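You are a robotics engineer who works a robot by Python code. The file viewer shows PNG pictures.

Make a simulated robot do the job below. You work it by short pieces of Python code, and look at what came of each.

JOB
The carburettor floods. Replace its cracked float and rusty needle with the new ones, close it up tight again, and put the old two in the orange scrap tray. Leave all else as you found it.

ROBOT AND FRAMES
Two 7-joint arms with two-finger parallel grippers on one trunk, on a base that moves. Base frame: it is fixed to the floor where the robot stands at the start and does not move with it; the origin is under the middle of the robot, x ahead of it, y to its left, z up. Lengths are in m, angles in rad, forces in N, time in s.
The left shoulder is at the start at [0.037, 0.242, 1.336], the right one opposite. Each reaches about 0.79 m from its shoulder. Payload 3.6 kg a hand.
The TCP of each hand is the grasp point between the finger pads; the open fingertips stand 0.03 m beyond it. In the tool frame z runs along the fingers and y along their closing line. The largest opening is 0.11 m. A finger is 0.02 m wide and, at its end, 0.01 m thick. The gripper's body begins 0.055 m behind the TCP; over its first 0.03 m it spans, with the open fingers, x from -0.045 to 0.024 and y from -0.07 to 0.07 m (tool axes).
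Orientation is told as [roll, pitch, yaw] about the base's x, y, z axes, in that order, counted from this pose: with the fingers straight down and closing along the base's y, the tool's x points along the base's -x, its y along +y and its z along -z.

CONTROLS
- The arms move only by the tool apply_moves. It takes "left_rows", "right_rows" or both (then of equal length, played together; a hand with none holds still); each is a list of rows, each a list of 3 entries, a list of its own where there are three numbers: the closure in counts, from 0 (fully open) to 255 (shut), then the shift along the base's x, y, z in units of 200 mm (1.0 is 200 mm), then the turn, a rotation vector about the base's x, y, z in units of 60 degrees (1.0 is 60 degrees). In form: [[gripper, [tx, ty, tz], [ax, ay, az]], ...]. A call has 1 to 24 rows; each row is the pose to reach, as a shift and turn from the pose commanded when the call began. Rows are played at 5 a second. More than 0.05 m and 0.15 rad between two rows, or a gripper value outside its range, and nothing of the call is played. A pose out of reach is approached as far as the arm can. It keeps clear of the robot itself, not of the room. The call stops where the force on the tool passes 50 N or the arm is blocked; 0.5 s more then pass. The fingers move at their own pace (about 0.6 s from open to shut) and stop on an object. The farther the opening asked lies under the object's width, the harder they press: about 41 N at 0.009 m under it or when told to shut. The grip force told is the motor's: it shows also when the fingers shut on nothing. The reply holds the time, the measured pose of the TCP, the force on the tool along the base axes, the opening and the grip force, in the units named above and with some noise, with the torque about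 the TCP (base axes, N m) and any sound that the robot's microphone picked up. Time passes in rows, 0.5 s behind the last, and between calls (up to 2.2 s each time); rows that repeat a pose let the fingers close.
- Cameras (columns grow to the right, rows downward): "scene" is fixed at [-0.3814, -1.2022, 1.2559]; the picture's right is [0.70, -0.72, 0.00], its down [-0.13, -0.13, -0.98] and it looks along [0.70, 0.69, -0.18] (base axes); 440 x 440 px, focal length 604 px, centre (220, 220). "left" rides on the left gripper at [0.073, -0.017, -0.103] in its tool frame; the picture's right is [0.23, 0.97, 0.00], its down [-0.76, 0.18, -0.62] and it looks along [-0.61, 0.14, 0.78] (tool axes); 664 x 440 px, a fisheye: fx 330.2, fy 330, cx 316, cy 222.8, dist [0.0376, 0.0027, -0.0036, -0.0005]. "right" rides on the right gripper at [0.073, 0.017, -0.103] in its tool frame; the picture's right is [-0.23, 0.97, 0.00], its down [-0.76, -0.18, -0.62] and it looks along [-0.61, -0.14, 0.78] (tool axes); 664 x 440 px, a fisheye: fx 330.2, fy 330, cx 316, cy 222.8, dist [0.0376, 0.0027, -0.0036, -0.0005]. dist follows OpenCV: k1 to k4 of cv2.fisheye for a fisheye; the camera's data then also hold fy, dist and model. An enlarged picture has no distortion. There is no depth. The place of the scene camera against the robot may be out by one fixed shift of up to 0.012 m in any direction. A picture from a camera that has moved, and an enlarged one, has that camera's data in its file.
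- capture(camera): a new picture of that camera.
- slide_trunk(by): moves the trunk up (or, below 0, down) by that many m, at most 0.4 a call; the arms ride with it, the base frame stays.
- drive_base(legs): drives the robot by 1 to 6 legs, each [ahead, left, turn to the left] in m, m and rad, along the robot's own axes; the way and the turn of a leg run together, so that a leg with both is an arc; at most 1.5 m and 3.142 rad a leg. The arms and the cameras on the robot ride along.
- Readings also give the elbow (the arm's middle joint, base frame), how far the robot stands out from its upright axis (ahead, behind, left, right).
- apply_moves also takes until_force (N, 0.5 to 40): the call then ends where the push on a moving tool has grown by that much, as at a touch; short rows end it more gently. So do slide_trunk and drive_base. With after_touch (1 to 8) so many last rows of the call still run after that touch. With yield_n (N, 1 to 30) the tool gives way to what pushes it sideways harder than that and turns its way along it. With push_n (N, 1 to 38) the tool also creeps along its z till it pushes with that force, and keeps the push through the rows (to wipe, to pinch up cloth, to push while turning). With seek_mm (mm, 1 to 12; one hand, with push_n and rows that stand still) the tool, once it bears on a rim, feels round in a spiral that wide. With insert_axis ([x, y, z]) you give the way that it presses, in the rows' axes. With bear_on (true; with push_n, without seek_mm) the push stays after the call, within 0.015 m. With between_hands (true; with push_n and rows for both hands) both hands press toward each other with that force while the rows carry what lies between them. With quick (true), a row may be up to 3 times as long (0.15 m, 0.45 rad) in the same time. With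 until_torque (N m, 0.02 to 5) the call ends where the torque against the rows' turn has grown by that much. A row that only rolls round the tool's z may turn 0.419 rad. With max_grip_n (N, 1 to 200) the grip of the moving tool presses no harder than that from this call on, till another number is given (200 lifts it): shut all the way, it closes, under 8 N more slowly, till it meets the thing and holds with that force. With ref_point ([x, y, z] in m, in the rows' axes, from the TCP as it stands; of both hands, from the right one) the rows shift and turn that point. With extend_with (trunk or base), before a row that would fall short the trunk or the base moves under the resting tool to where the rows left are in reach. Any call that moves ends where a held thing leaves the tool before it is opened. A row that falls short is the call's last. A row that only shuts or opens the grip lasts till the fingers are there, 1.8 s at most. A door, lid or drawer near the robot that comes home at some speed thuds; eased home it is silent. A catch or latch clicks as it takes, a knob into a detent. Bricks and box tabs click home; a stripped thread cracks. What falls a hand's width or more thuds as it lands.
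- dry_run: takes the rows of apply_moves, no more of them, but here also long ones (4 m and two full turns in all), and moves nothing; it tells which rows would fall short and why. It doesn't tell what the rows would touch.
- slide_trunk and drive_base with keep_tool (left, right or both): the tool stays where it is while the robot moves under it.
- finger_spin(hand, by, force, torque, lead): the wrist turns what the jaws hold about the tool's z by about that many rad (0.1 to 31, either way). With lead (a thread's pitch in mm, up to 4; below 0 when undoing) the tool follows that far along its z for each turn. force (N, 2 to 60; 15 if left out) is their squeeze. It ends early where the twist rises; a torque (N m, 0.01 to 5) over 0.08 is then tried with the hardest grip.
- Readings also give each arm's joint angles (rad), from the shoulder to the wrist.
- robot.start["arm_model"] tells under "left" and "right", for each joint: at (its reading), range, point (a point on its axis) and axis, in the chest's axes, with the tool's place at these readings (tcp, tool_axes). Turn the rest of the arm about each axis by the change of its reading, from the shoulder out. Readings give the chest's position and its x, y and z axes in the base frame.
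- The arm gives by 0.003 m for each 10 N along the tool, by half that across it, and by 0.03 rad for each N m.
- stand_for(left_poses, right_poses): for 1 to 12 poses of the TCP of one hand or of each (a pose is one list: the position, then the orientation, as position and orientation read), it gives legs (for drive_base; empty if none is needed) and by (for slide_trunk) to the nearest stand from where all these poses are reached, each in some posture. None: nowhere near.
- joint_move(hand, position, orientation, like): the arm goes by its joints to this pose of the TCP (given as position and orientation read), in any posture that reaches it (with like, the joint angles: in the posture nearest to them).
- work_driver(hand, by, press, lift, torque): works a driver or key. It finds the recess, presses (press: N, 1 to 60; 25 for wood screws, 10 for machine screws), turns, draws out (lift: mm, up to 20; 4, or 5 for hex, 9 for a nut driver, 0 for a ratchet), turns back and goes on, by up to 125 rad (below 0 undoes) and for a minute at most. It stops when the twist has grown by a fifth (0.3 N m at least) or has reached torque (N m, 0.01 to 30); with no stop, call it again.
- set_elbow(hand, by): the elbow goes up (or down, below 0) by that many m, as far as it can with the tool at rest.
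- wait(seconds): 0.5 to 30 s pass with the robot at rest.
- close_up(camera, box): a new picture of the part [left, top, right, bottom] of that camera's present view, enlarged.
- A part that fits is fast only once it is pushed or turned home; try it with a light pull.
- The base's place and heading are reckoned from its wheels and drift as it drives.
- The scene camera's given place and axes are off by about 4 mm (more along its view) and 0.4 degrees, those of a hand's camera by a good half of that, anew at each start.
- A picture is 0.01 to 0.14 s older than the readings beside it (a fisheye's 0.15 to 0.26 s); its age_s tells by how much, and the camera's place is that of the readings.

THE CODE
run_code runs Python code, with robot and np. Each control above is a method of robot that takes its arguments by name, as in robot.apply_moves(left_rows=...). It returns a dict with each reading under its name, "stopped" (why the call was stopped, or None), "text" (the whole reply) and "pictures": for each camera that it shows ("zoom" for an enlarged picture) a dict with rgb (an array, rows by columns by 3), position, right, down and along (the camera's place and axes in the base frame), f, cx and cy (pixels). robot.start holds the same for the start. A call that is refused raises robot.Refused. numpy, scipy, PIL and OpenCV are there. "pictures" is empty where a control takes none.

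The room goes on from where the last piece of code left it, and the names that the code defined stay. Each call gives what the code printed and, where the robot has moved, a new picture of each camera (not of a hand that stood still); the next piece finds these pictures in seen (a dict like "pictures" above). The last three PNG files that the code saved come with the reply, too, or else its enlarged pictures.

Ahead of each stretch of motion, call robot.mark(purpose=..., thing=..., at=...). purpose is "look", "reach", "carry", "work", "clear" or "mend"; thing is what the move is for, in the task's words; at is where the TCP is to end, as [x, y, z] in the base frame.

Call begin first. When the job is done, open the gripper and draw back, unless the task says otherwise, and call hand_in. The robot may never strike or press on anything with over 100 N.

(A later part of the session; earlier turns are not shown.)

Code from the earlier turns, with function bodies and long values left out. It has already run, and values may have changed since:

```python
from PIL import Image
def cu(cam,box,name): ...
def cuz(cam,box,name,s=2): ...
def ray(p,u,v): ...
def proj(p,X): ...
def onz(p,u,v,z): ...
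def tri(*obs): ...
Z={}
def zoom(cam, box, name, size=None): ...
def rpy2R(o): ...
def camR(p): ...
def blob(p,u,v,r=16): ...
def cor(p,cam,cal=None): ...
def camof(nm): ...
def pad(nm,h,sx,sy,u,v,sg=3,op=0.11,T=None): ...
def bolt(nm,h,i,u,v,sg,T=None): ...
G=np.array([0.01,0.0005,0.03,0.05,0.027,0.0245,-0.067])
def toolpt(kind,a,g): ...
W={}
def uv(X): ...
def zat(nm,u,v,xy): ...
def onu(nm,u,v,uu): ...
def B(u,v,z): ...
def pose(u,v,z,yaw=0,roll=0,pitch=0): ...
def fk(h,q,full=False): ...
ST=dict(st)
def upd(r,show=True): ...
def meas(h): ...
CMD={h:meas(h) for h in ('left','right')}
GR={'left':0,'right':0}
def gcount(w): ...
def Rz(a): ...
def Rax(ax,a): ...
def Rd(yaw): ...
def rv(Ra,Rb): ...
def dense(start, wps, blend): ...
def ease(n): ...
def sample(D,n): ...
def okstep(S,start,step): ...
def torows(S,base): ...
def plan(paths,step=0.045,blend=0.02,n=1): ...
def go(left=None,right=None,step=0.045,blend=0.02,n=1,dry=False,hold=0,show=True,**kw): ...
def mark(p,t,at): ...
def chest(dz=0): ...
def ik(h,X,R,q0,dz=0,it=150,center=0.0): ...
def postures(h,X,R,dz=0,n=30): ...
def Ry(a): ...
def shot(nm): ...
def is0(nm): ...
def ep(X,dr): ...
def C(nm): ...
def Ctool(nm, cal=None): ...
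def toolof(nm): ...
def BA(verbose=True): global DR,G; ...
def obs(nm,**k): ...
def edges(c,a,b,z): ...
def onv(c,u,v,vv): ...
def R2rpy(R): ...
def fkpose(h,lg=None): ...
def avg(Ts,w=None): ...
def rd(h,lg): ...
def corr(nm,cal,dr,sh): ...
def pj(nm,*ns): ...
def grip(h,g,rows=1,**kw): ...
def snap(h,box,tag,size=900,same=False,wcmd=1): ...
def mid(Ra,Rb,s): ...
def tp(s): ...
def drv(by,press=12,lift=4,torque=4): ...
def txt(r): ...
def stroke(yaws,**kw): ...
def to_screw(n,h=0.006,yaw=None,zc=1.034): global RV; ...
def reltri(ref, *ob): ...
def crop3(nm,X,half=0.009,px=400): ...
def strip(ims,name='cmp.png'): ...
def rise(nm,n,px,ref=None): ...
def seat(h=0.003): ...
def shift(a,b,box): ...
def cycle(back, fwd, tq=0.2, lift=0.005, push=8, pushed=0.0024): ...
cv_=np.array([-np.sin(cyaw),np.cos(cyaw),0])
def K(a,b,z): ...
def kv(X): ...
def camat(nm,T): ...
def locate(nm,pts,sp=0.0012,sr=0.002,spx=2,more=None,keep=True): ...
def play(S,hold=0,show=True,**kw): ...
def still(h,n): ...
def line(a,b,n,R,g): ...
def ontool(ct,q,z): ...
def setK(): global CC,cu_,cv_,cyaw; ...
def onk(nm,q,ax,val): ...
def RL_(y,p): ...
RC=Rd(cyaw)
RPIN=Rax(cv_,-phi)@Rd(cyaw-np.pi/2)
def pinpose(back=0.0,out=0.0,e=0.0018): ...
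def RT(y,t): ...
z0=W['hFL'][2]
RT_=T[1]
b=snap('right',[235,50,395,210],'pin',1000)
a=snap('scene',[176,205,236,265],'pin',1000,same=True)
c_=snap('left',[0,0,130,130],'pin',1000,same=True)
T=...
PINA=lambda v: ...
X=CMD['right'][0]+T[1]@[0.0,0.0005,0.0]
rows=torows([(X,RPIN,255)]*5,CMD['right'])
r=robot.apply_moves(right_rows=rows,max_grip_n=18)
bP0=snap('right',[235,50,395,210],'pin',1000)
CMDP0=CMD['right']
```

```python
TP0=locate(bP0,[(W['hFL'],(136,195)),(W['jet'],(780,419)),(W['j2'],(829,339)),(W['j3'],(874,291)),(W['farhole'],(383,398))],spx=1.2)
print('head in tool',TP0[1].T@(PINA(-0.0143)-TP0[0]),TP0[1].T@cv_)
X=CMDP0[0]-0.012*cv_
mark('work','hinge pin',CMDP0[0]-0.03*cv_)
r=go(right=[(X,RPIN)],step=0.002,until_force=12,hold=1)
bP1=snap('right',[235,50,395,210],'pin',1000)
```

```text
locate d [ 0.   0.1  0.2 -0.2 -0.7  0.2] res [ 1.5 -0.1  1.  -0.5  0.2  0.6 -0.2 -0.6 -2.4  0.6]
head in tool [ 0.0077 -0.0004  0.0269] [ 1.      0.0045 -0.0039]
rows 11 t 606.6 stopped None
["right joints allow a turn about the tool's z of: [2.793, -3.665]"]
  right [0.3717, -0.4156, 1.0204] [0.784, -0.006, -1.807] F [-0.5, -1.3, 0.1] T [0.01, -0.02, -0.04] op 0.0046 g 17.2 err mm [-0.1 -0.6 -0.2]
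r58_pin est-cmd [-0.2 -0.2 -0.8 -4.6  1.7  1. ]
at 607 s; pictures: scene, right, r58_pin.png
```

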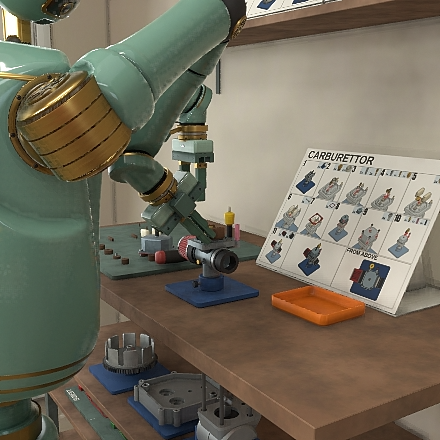

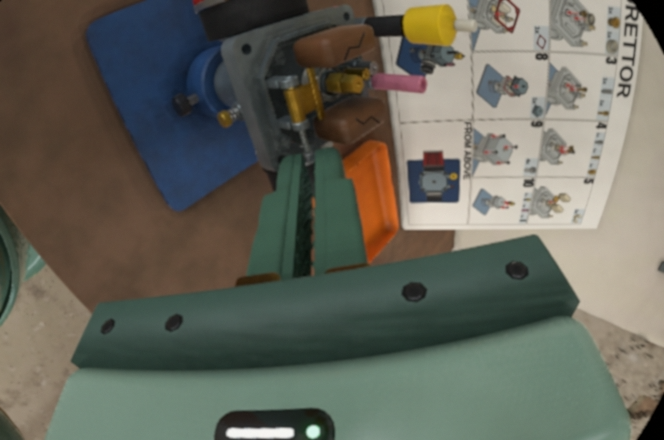

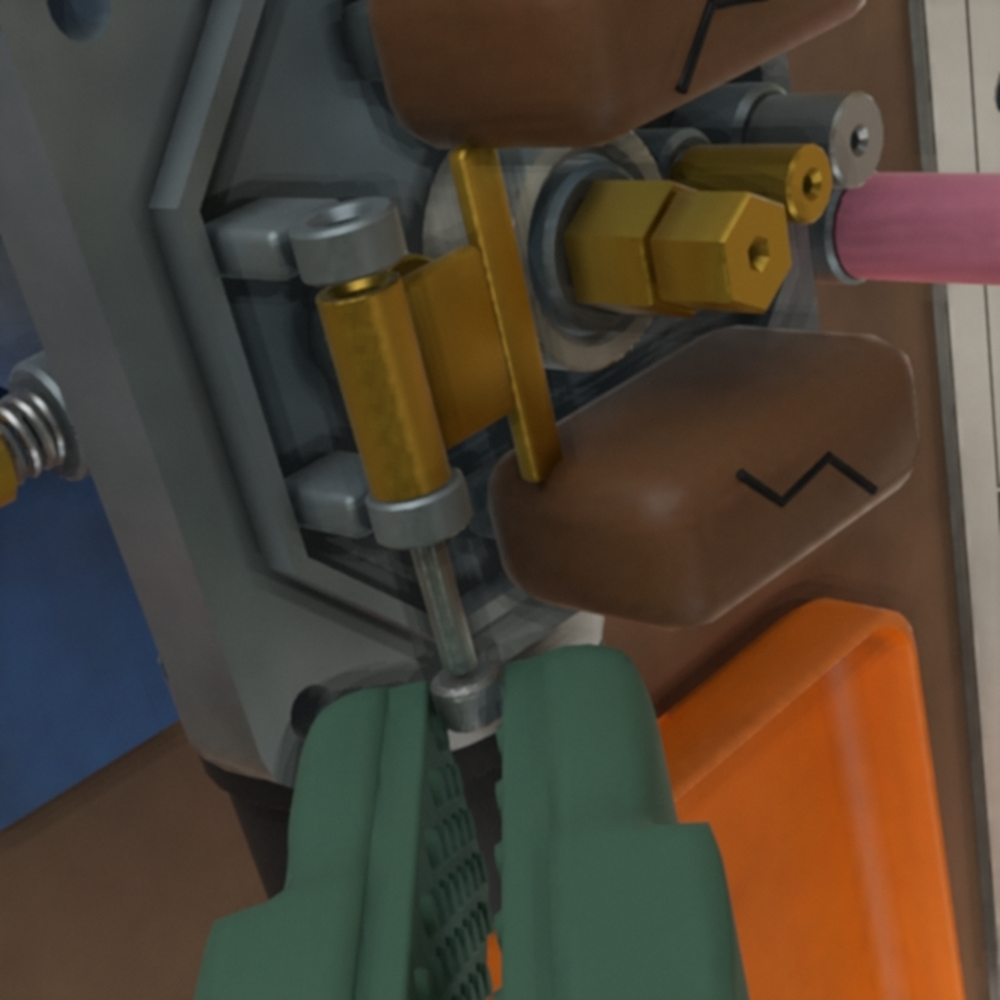

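```python
r=go(right=[(CMDP0[0]-0.0195*cv_,RPIN)],step=0.002,until_force=8,hold=1)
bP2=snap('right',[215,10,395,190],'pin',1000); CMDP2=CMD['right']
r=go(right=[(CMDP0[0]-0.0265*cv_,RPIN)],step=0.002,hold=2)
bP3=snap('right',[215,10,395,190],'pin',1000); CMDP3=CMD['right']
cP3=snap('left',[0,0,130,130],'pin',1000,same=True)
aP3=snap('scene',[176,205,236,265],'pin',1000,same=True)
Image.fromarray(Z[bP2]['rgb']).save('p2.png'); Image.fromarray(Z[bP3]['rgb']).save('p3.png'); Image.fromarray(Z[cP3]['rgb']).save('p4.png')
```

```text
rows 7 t 608.4 stopped None
["right joints allow a turn about the tool's z of: [2.793, -3.84]"]
  right [0.3697, -0.4214, 1.0216] [0.786, -0.005, -1.807] F [0.2, -1.3, 1.1] T [-0.02, -0.05, 0.02] op 0.0046 g 17.5 err mm [-0.4  0.9  1. ]
r59_pin est-cmd [-0.4  0.6 -0.  -4.2  1.3  0.1]
rows 8 t 610.3 stopped None
["right joints allow a turn about the tool's z of: [2.793, -3.84]"]
  right [0.3685, -0.4284, 1.0202] [0.784, -0.006, -1.805] F [-0.7, -0.4, -0.1] T [-0.01, 0.0, -0.01] op 0.0046 g 17.9 err mm [ 0.1  0.7 -0.4]
r60_pin est-cmd [-0.2  0.1 -0.3 -4.7  2.   0.7]
l60_pin est-cmd [ 0.3 -0.   0.6 -1.5  0.5  2.2]
s60_pin
at 610 s; pictures: scene, right, p2.png, p3.png, p4.png
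```

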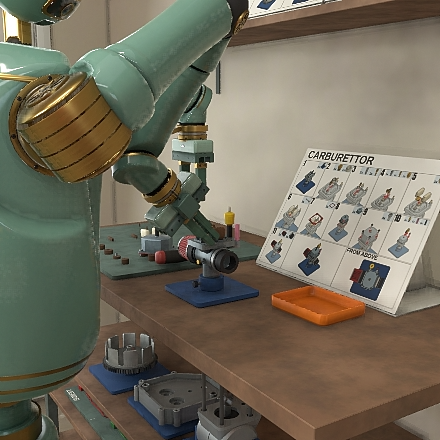

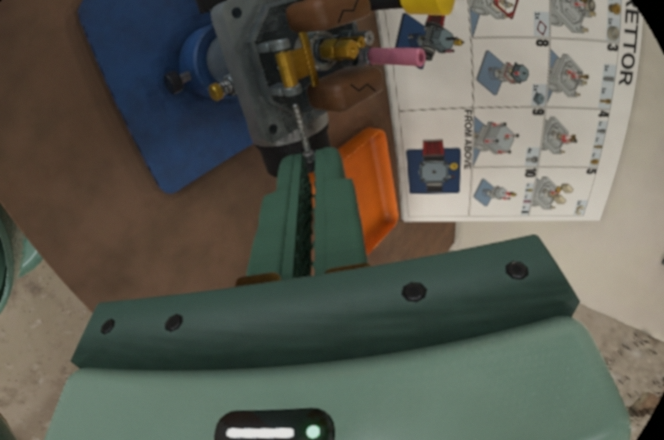

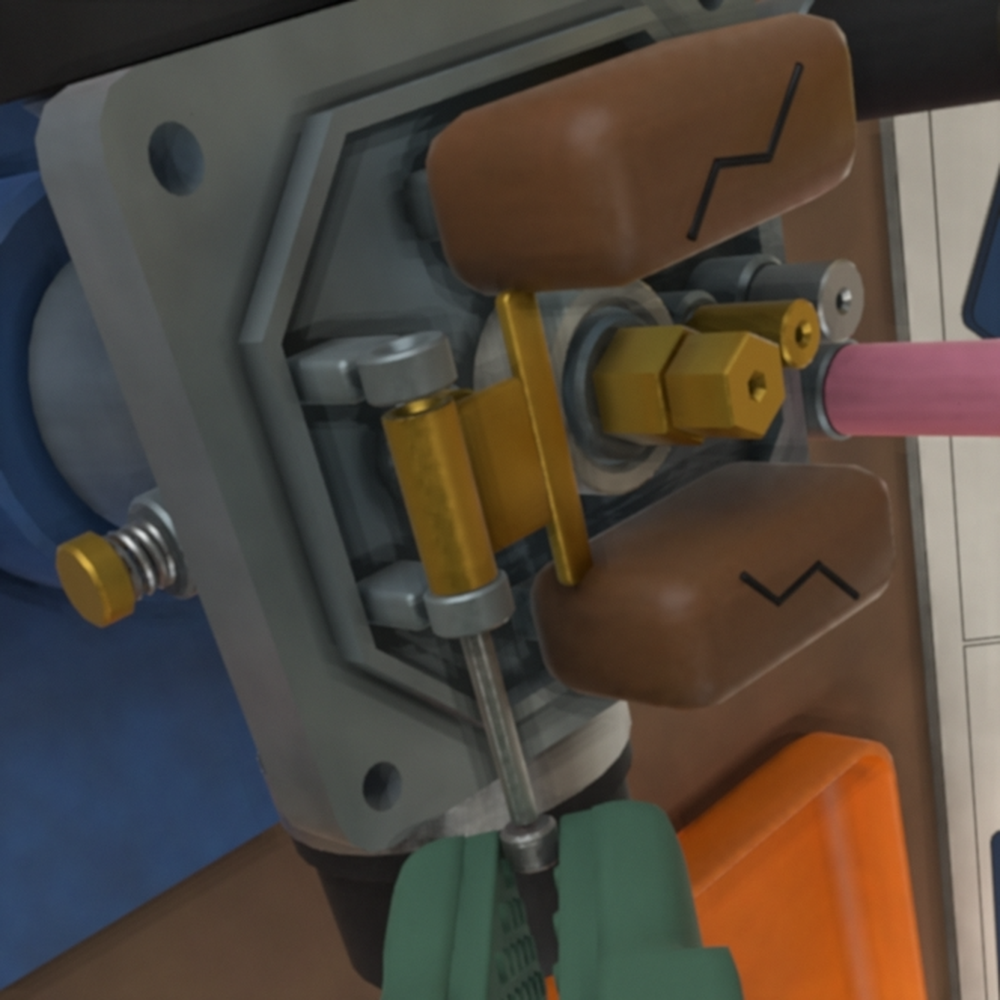

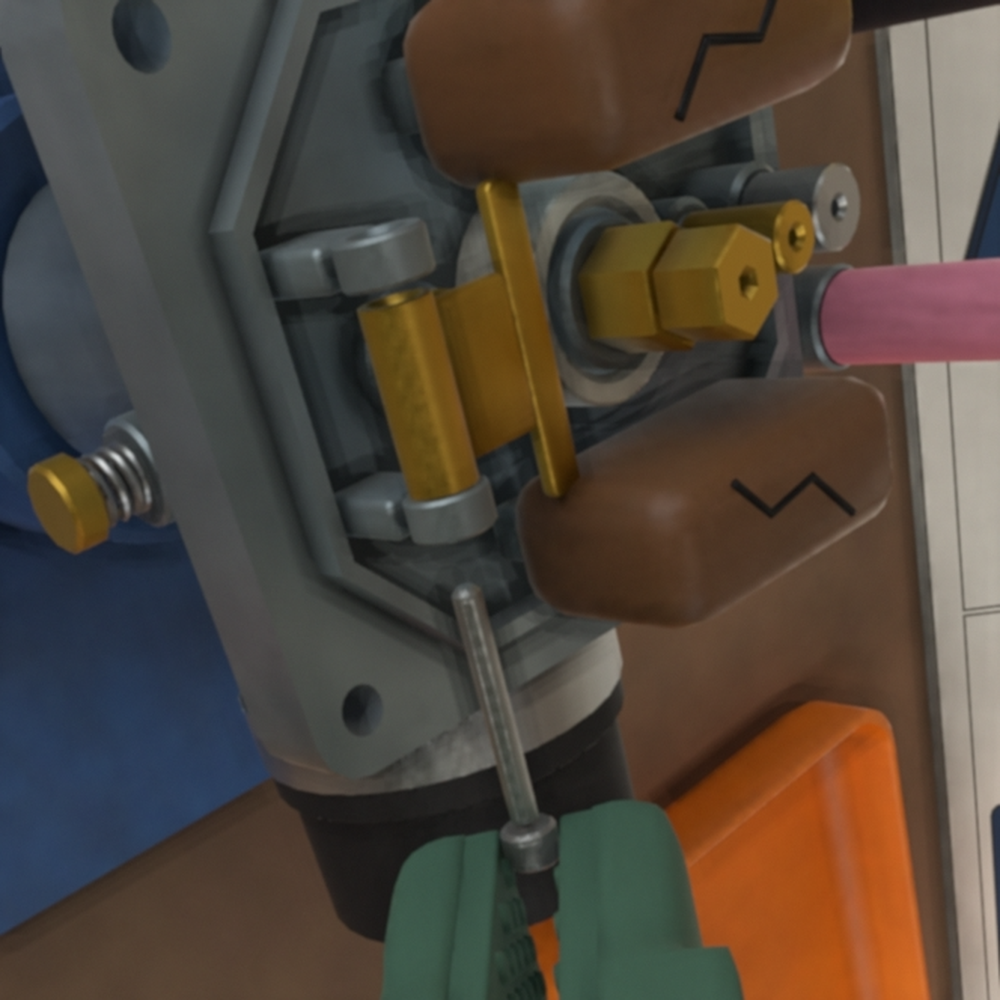

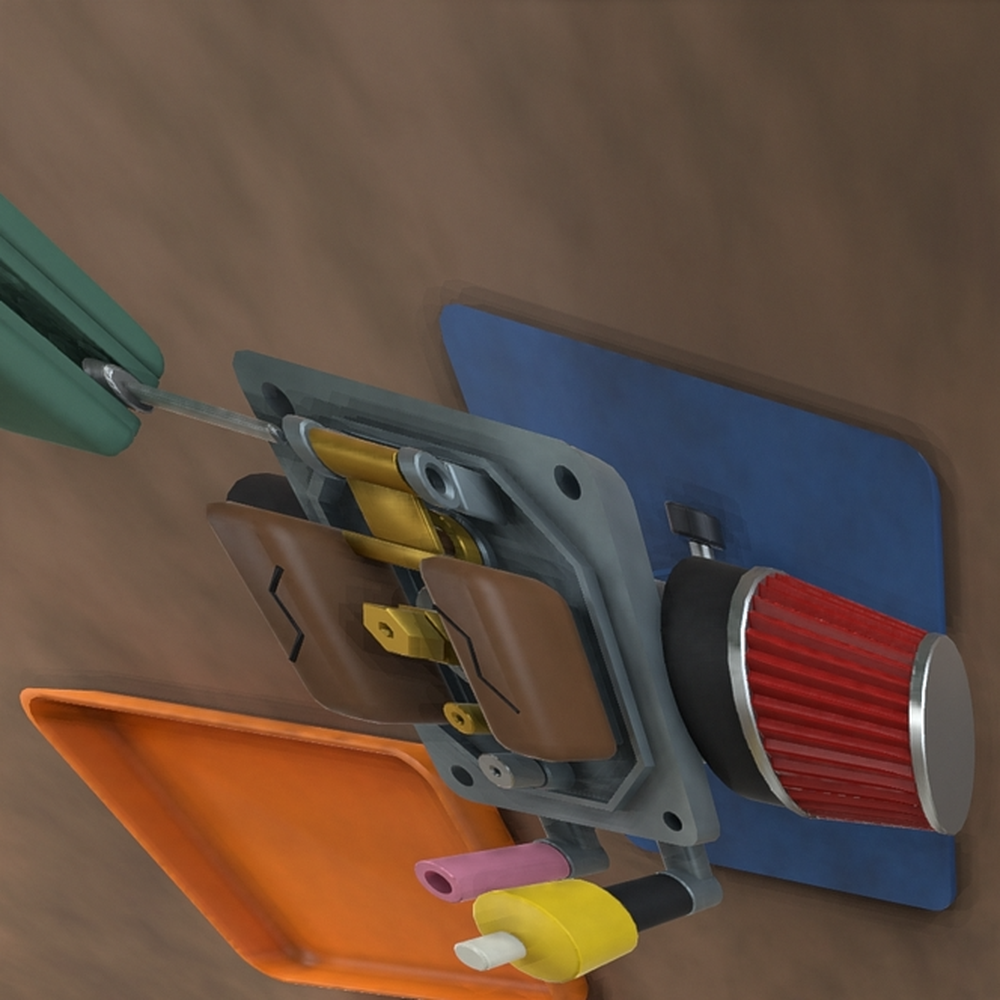

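```python
XRP=B(0.47,-0.58,1.13); RRP=RT(-15,0)
wr=[(CMD['right'][0]-0.012*cv_+[0,0,0.012],RPIN),(B(0.49,-0.37,1.09),RT(-70,15)),(XRP,RRP)]
XFG=K(0.002,-0.0005,1.030)
wl=[(K(0.01,0.07,1.10),RC),(K(0.002,0,1.095),RC),(XFG+[0,0,0.02],RC)]
r=go(right=wr,left=wl,dry=True)
Sr=plan({'right':wr},step=0.04)['right']; Sl=still('left',7)+plan({'left':wl},step=0.035,blend=0.015)['left']+[(XFG+[0,0,z],RC,GR['left']) for z in (0.011,0.004,0.001,0)]
print([round(float(np.linalg.norm((Sl[min(i,len(Sl)-1)][0]-Sr[min(i,len(Sr)-1)][0])[:2])),2) for i in range(max(len(Sl),len(Sr)))])
```

```text
15 rows: every row is in reach
[0.25, 0.26, 0.26, 0.27, 0.28, 0.29, 0.31, 0.33, 0.34, 0.35, 0.35, 0.34, 0.33, 0.32, 0.32, 0.32, 0.32, 0.32, 0.32, 0.32, 0.32]
at 610 s; pictures: scene
```

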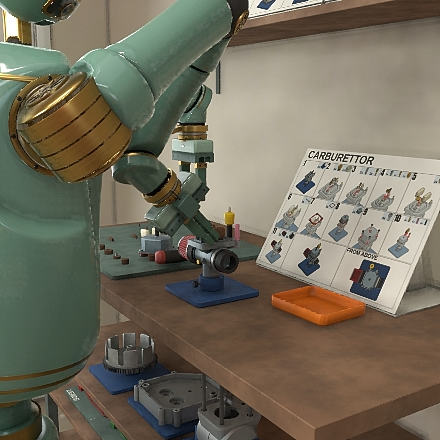

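```python
mark('reach','cracked float',XFG)
r=play({'left':Sl,'right':Sr},hold=2)
b=snap('left',[220,60,420,260],'float',1000)
a=snap('scene',[180,200,245,265],'float',same=True)
```

```text
rows 23 t 615.0 stopped None []
  left [0.424, -0.3941, 1.0298] [0.0, -0.001, -0.235] F [-0.3, 1.1, -0.2] T [0.01, -0.03, 0.0] op 0.0594 g 0.2 err mm [-0.3 -0.4 -0.2]
  right [0.298, -0.6843, 1.1292] [-0.004, -0.002, -0.495] F [0.0, 0.0, 0.3] T [0.02, 0.02, 0.01] op 0.0046 g 17.4 err mm [-1.2 -0.3 -0.8]
l61_float est-cmd [-1.   0.5 -0.4  0.4 -0.9  1.9]
s61_float
at 615 s; pictures: scene, right, left, l61_float.png, s61_float.png
```

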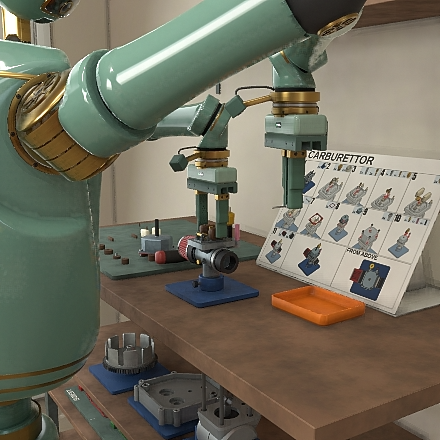

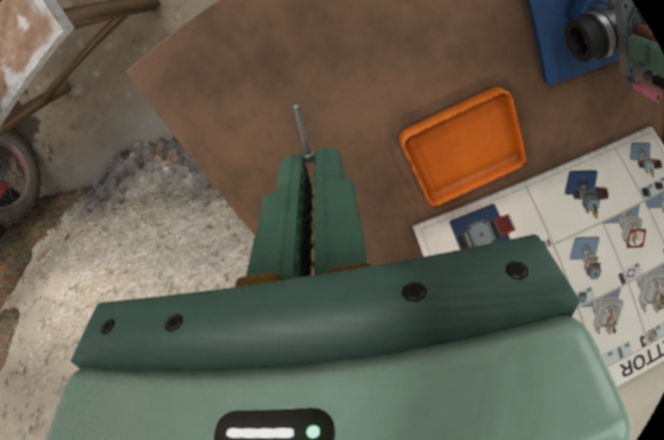

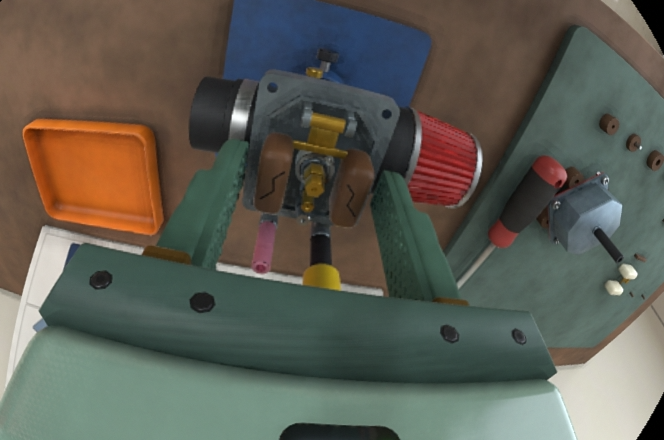

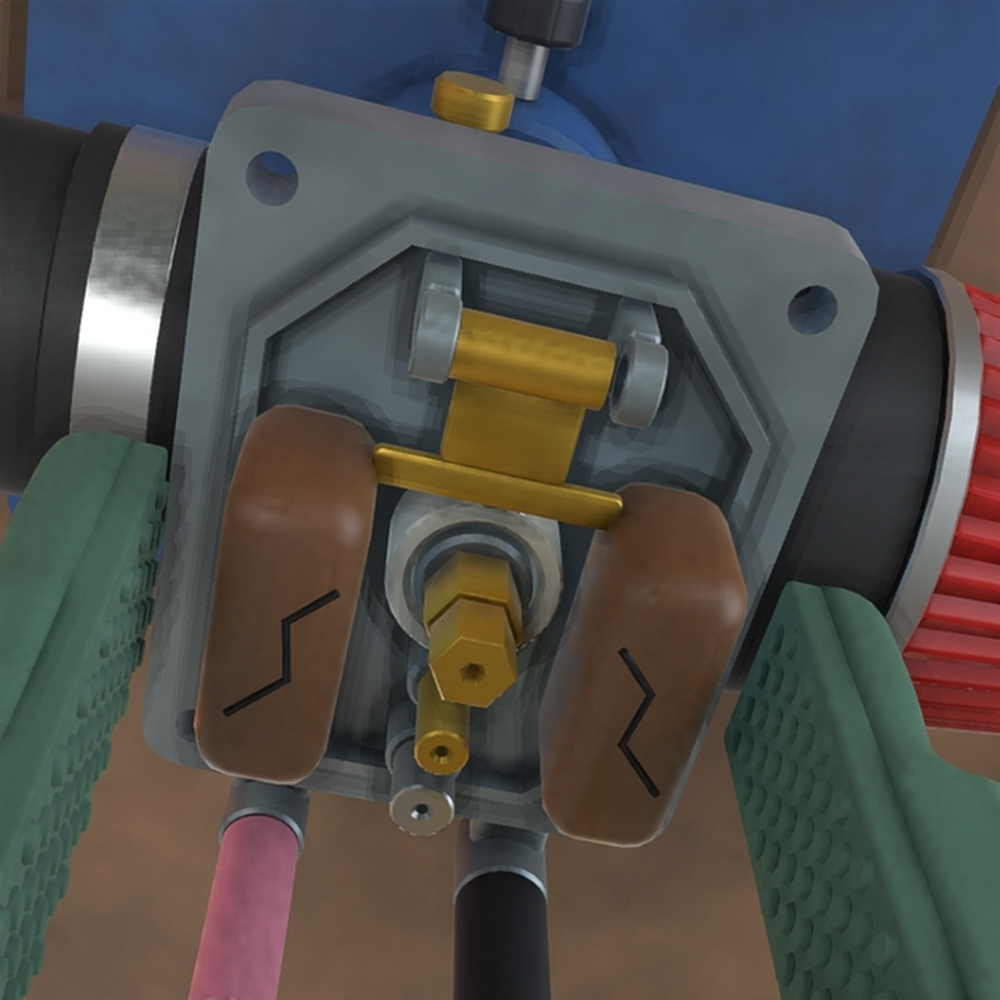

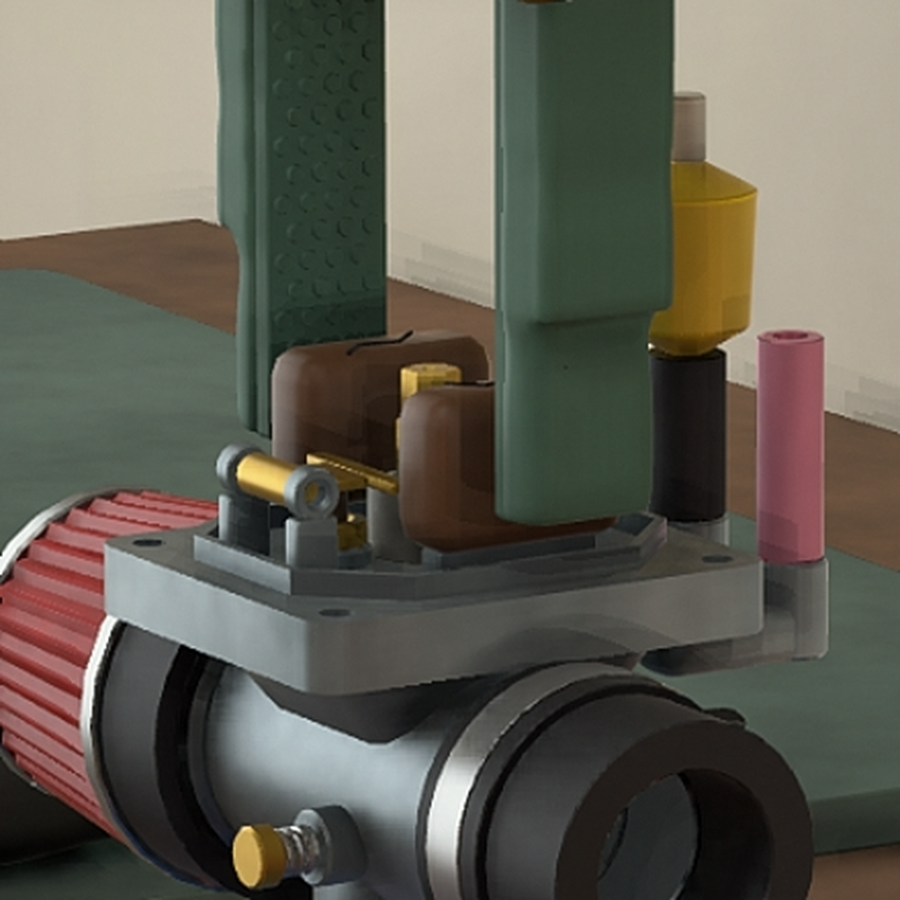

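```python
import inspect
print(CMD, GR)
a=snap('left',[0,0,664,440],'ctx_full',1000)
b=snap('left',[220,60,420,260],'ctx_float',1000)
c=snap('scene',[170,190,260,280],'ctx_scene',900)
```

```text
{'left': (array([ 0.4243, -0.3937,  1.03  ]), array([[-0.9722,  0.2343,  0.    ],
       [ 0.2343,  0.9722,  0.    ],
       [ 0.    ,  0.    , -1.    ]])), 'right': (array([ 0.2992, -0.684 ,  1.13  ]), array([[-0.8781,  0.4785,  0.    ],
       [ 0.4785,  0.8781,  0.    ],
       [ 0.    , -0.    , -1.    ]]))} {'left': 116, 'right': 255}
l62_ctx_full est-cmd [-1.   0.5 -0.4  0.4 -0.9  1.9]
l63_ctx_float est-cmd [-1.   0.5 -0.4  0.4 -0.9  1.9]
s64_ctx_scene
at 615 s; pictures: l62_ctx_full.png, l63_ctx_float.png, s64_ctx_scene.png
```

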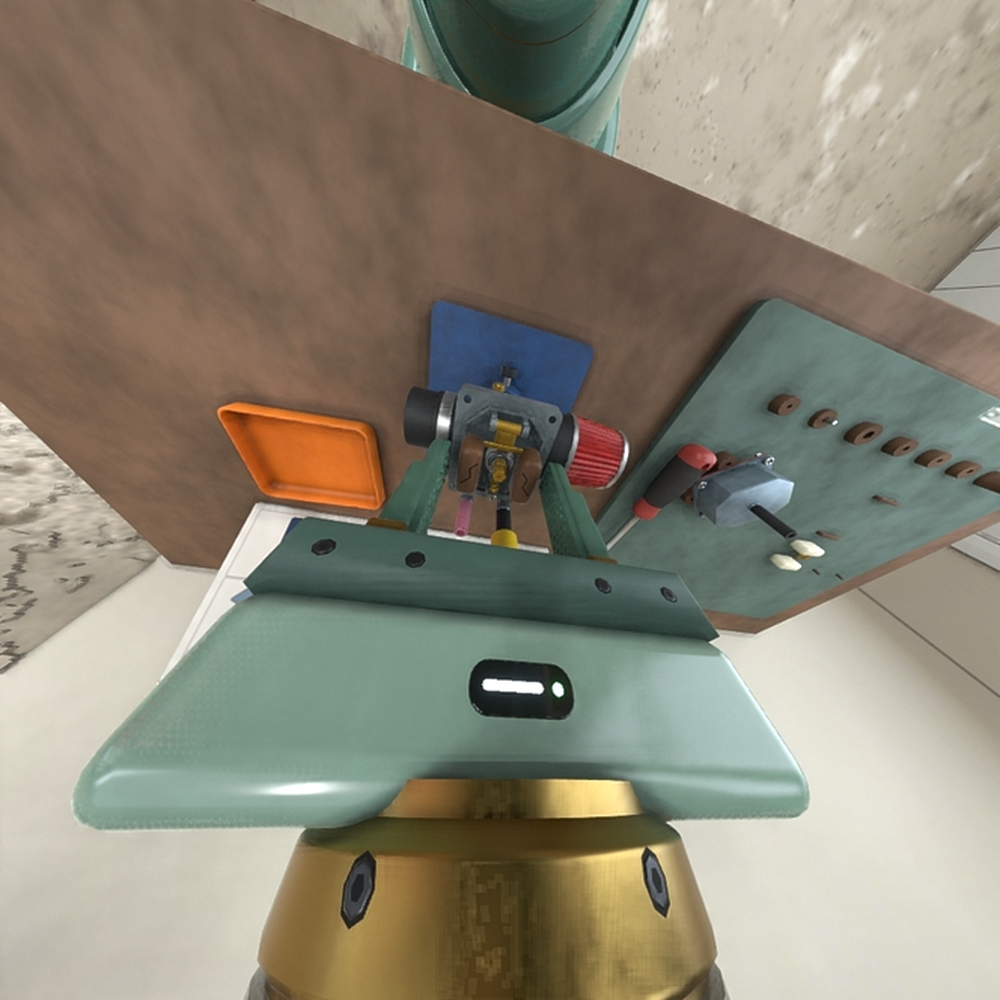

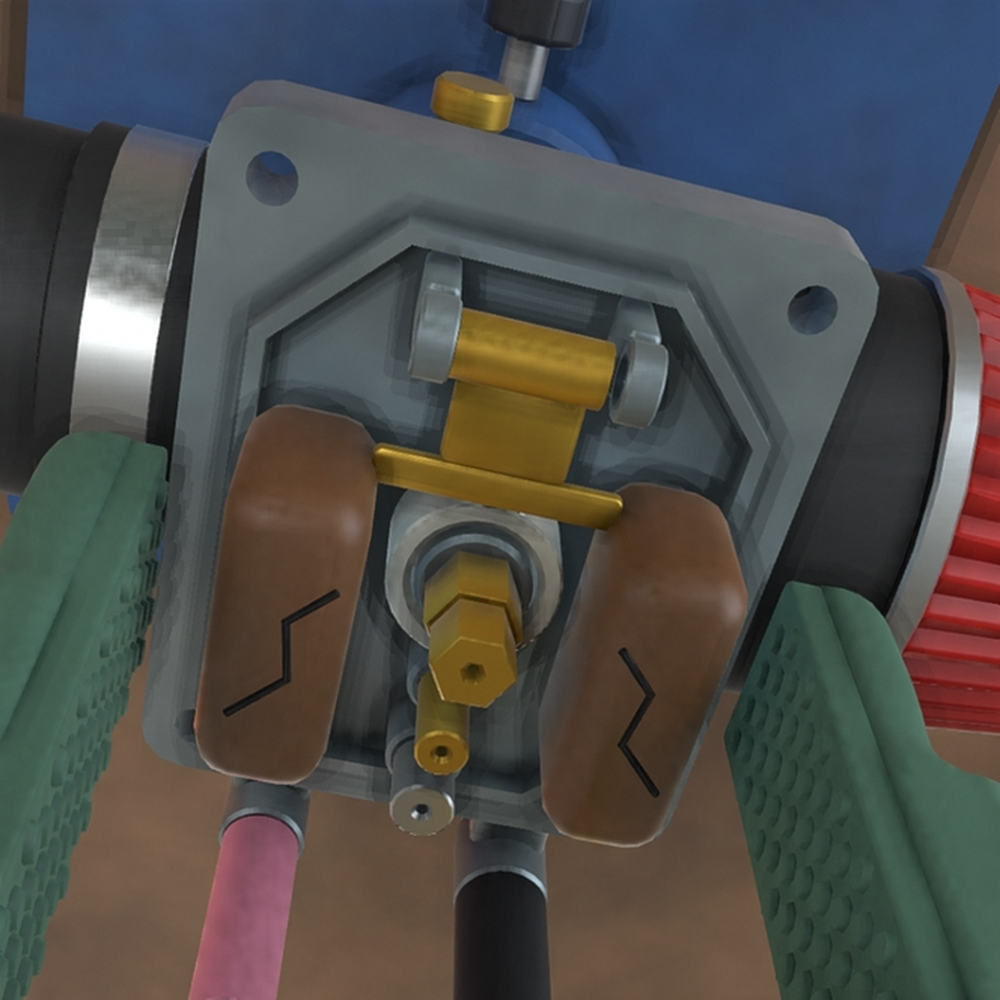

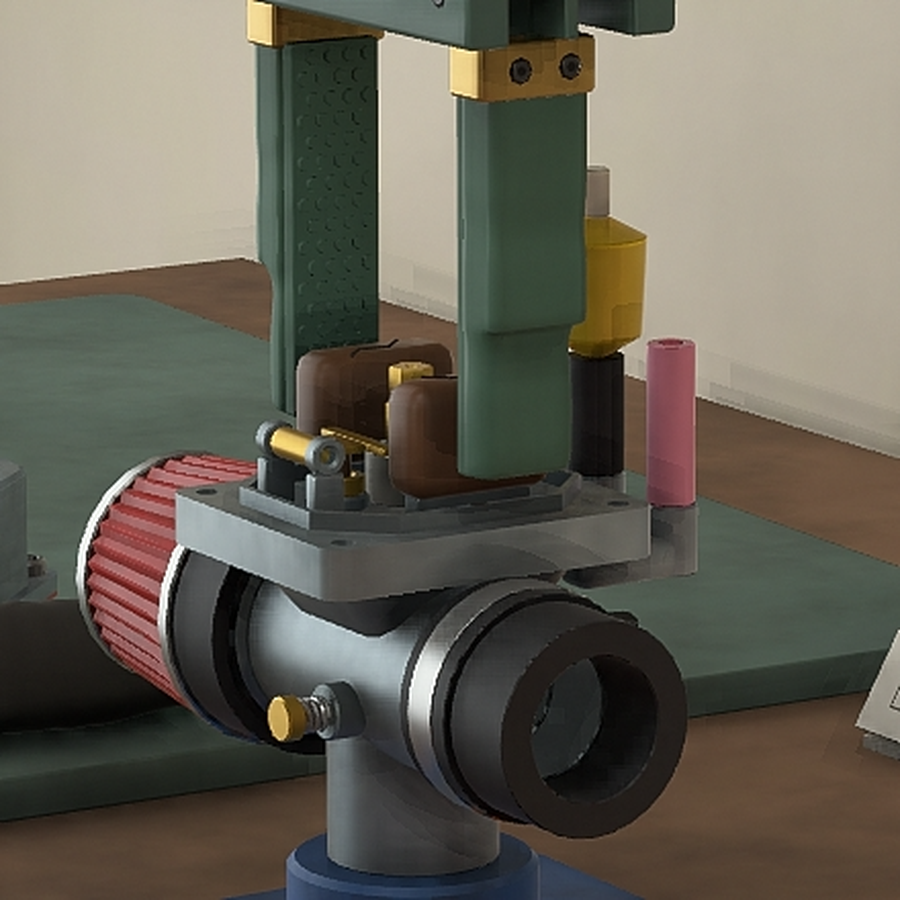

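```python
mark('reach','cracked float',CMD['left'][0])
r=grip('left',255,rows=1,max_grip_n=8)
a=snap('left',[220,60,420,260],'fgrip',1000)
c=snap('scene',[186,215,236,255],'fgrip',900)
print(txt(r))
```

```text
t 616.2 stopped None
  left [0.424, -0.3937, 1.03] [0.0, 0.001, -0.235] F [-0.3, 1.1, 1.1] T [-0.04, 0.0, -0.05] op 0.0475 g 10.8
l65_fgrip est-cmd [-0.4  0.7  0.1  0.4  0.9  1.4]
s66_fgrip
["left joints allow a turn about the tool's z of: [5.585, -1.745]"]
at 616 s; pictures: scene, left, l65_fgrip.png, s66_fgrip.png
```

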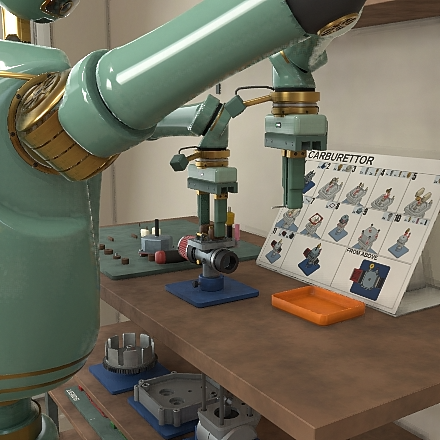

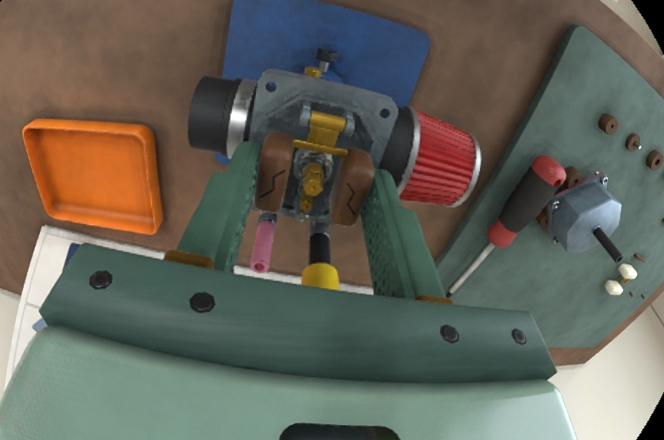

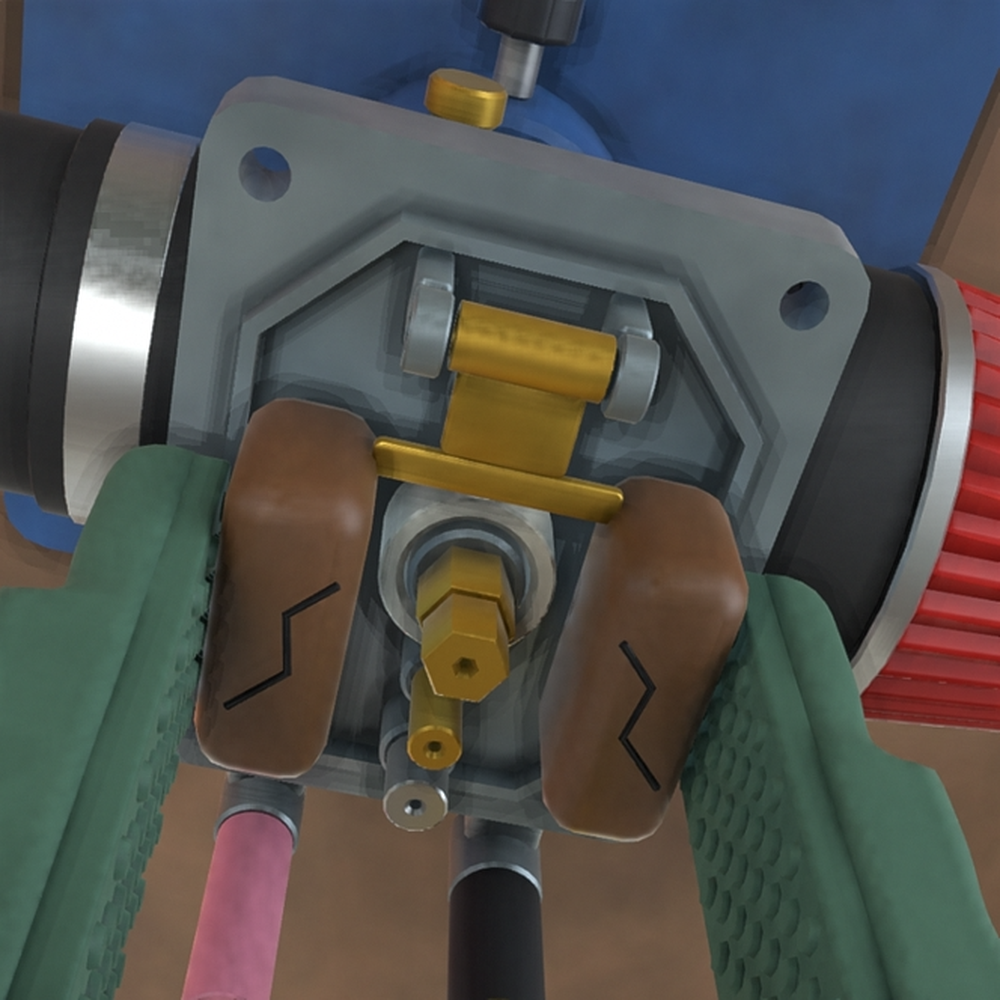

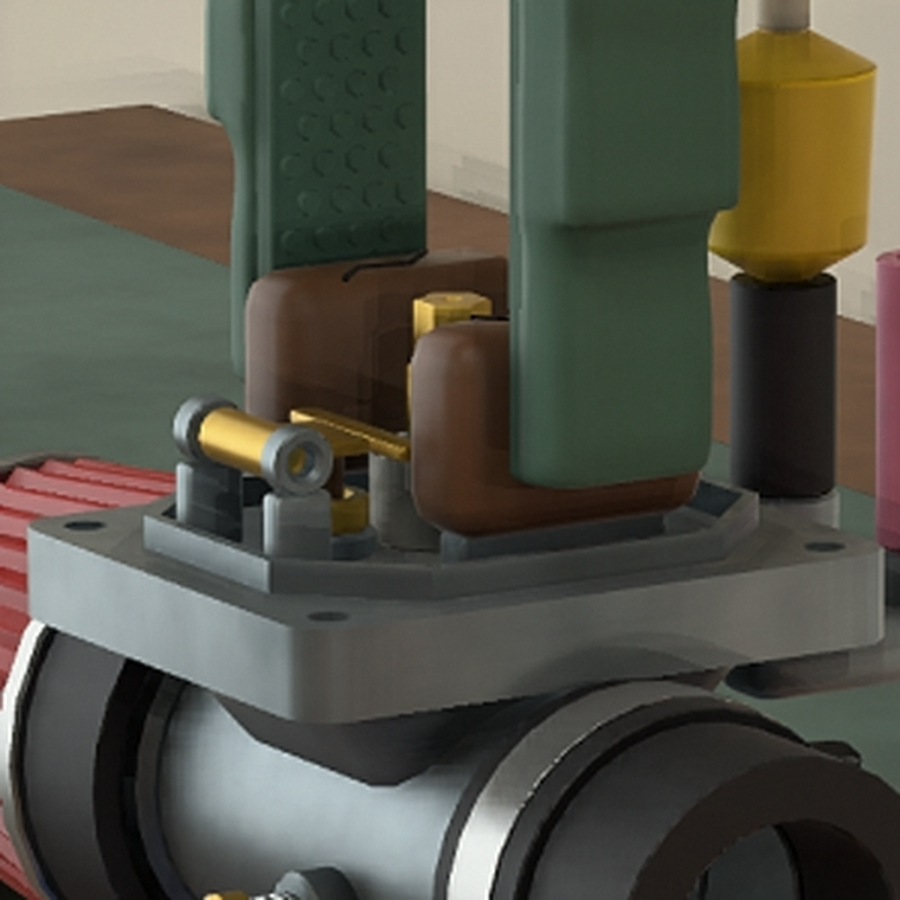

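```python
fG=a
CMDFG=CMD['left']
print(ST.keys())
print({k:ST[k] for k in ST if 'chest' in k or 'joint' in k or 'elbow' in k})
s1=snap('scene',[255,145,440,330],'sheet',1100)
l1=snap('left',[0,90,200,260],'tray',900)
for (u,v,yw,tl) in [(0.612,-0.425,0,0),(0.612,-0.425,-15,0),(0.612,-0.425,-30,0),(0.612,-0.425,0,8),(0.612,-0.44,0,8)]:
    print(u,v,yw,tl)
    go(left=[(K(0.002,-0.0005,1.09),RC),(B(u-0.01,v+0.02,1.05),RT(yw,tl)),(B(u,v,0.925),RT(yw,tl))],dry=True)
```

```text
dict_keys(['stopped', 'text', 'time_s', 'left_position', 'left_orientation', 'left_wrist_force', 'left_wrist_torque', 'left_opening', 'left_grip_force', 'left_joint angles', 'left_elbow', 'right_position', 'right_orientation', 'right_wrist_force', 'right_wrist_torque', 'right_opening', 'right_grip_force', 'right_joint angles', 'right_elbow', 'trunk travel left (down, up)', 'robot x, y, heading', 'stands out', 'chest position', 'chest axes', 'pictures', 'arm_model', "left joints allow a turn about the tool's z of", 'left_mean force', 'right_mean force', "right joints allow a turn about the tool's z of", 'turned', 'stopped in row 2 (right hand)', 'right hand out of reach, approached as far as the arm can', 'stopped in row 7 (right hand)', 'stopped in row 5 (right hand)', 'stopped in row 7 (left hand)', 'stopped in row 9 (left hand)', 'stopped in row 6 (left hand)'])
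{'left_joint angles': [1.625, 0.422, -1.511, 1.848, 2.18, -1.981, 2.079], 'left_elbow': [0.4216, -0.1026, 1.2089], 'right_joint angles': [2.499, 0.963, -2.182, 2.187, -1.677, 1.693, -2.351], 'right_elbow': [0.0812, -0.8743, 1.3556], 'chest position': [0.0329, -0.3614, 1.2259], 'chest axes': [[0.965, -0.2358, -0.115], [0.2374, 0.9714, 0.0001], [0.1117, -0.0274, 0.9934]], "left joints allow a turn about the tool's z of": [5.585, -1.745], "right joints allow a turn about the tool's z of": [5.411, -0.524]}
s67_sheet
l68_tray est-cmd [-0.4  0.7  0.1  0.4  0.9  1.4]
0.612 -0.425 0 0
11 rows: every row is in reach
0.612 -0.425 -15 0
11 rows: every row is in reach
0.612 -0.425 -30 0
11 rows: every row is in reach
0.612 -0.425 0 8
11 rows: every row is in reach
0.612 -0.44 0 8
12 rows: every row is in reach
at 616 s; pictures: scene, s67_sheet.png, l68_tray.png
```

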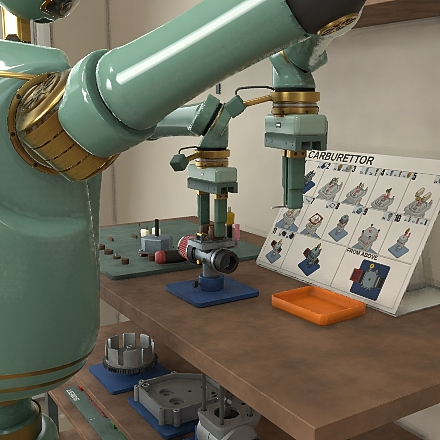

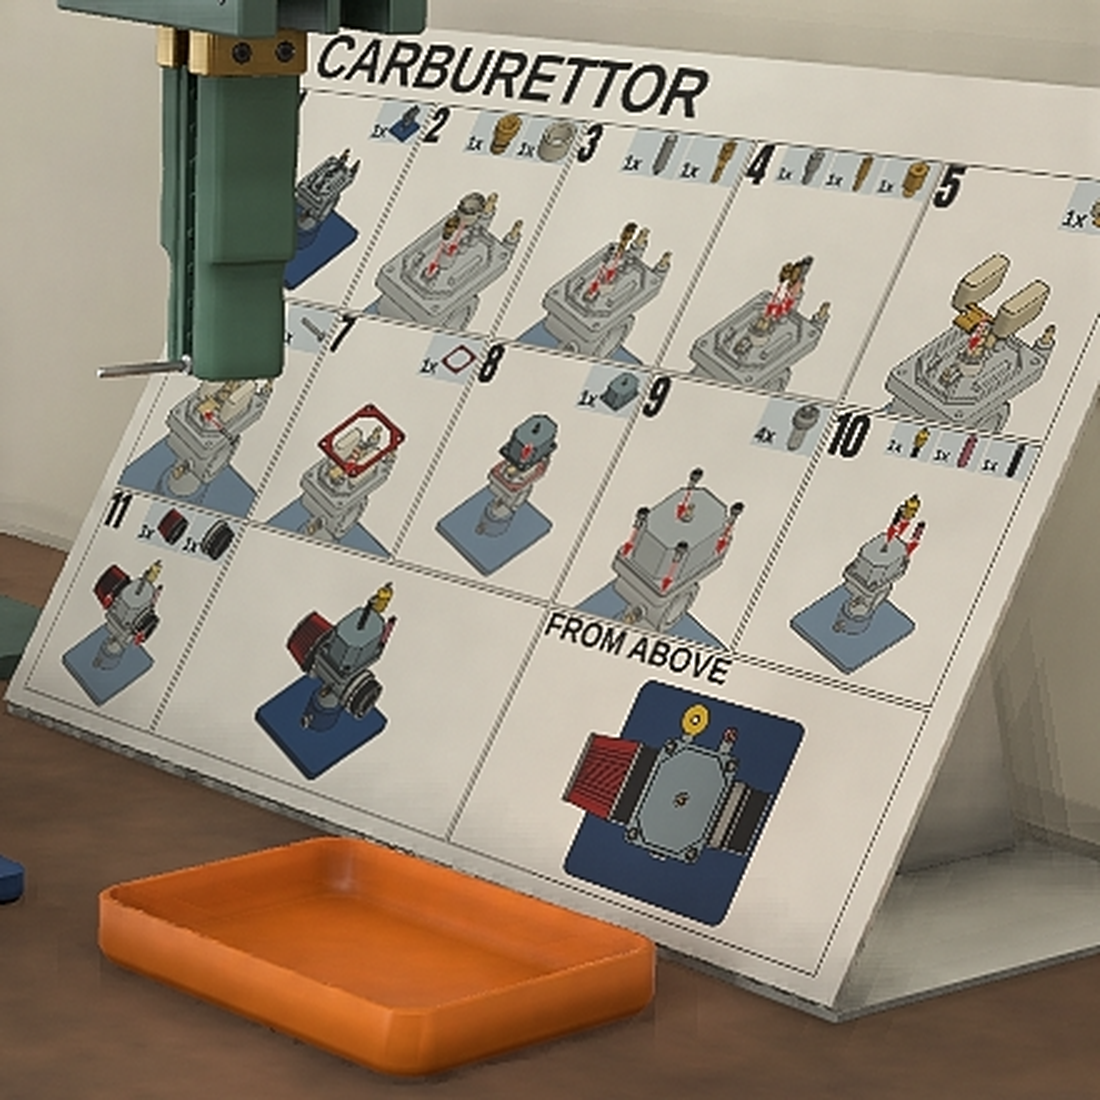

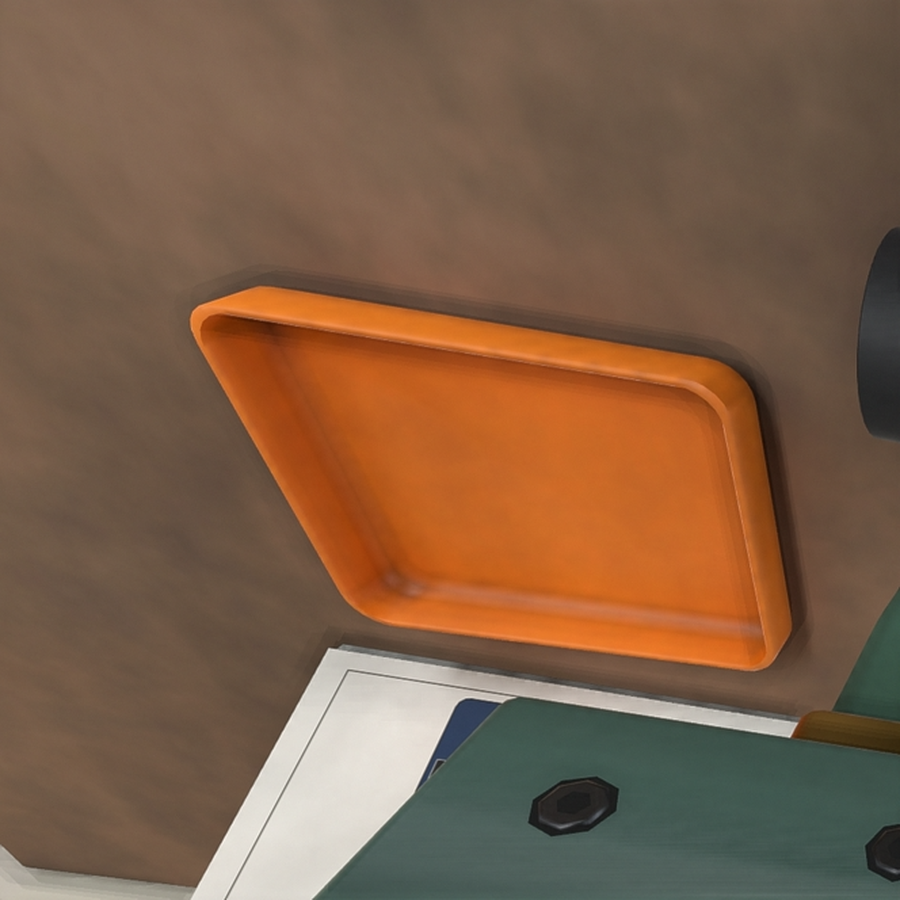

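```python
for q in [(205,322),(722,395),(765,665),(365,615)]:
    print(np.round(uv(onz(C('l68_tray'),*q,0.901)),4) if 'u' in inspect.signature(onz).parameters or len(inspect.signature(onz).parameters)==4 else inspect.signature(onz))
XL=K(0.002,-0.0005,1.072)
mark('carry','cracked float',B(0.625,-0.455,0.921))
r=go(left=[(XL,RC)],step=0.02,until_force=5)
a=snap('left',[220,60,420,260],'flift',1000)
c=snap('scene',[186,205,236,255],'flift',900)
```

```text
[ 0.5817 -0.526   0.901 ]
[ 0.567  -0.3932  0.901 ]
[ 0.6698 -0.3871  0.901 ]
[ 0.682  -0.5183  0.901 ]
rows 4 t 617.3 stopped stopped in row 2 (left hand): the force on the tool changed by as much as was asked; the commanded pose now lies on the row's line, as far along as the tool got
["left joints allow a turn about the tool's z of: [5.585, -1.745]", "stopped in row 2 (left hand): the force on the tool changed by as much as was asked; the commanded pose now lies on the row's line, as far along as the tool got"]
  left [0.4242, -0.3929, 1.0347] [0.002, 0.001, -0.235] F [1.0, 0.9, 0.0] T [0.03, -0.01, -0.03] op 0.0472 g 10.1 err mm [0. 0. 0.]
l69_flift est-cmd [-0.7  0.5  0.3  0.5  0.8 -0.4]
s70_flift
at 617 s; pictures: scene, left, l69_flift.png, s70_flift.png
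```

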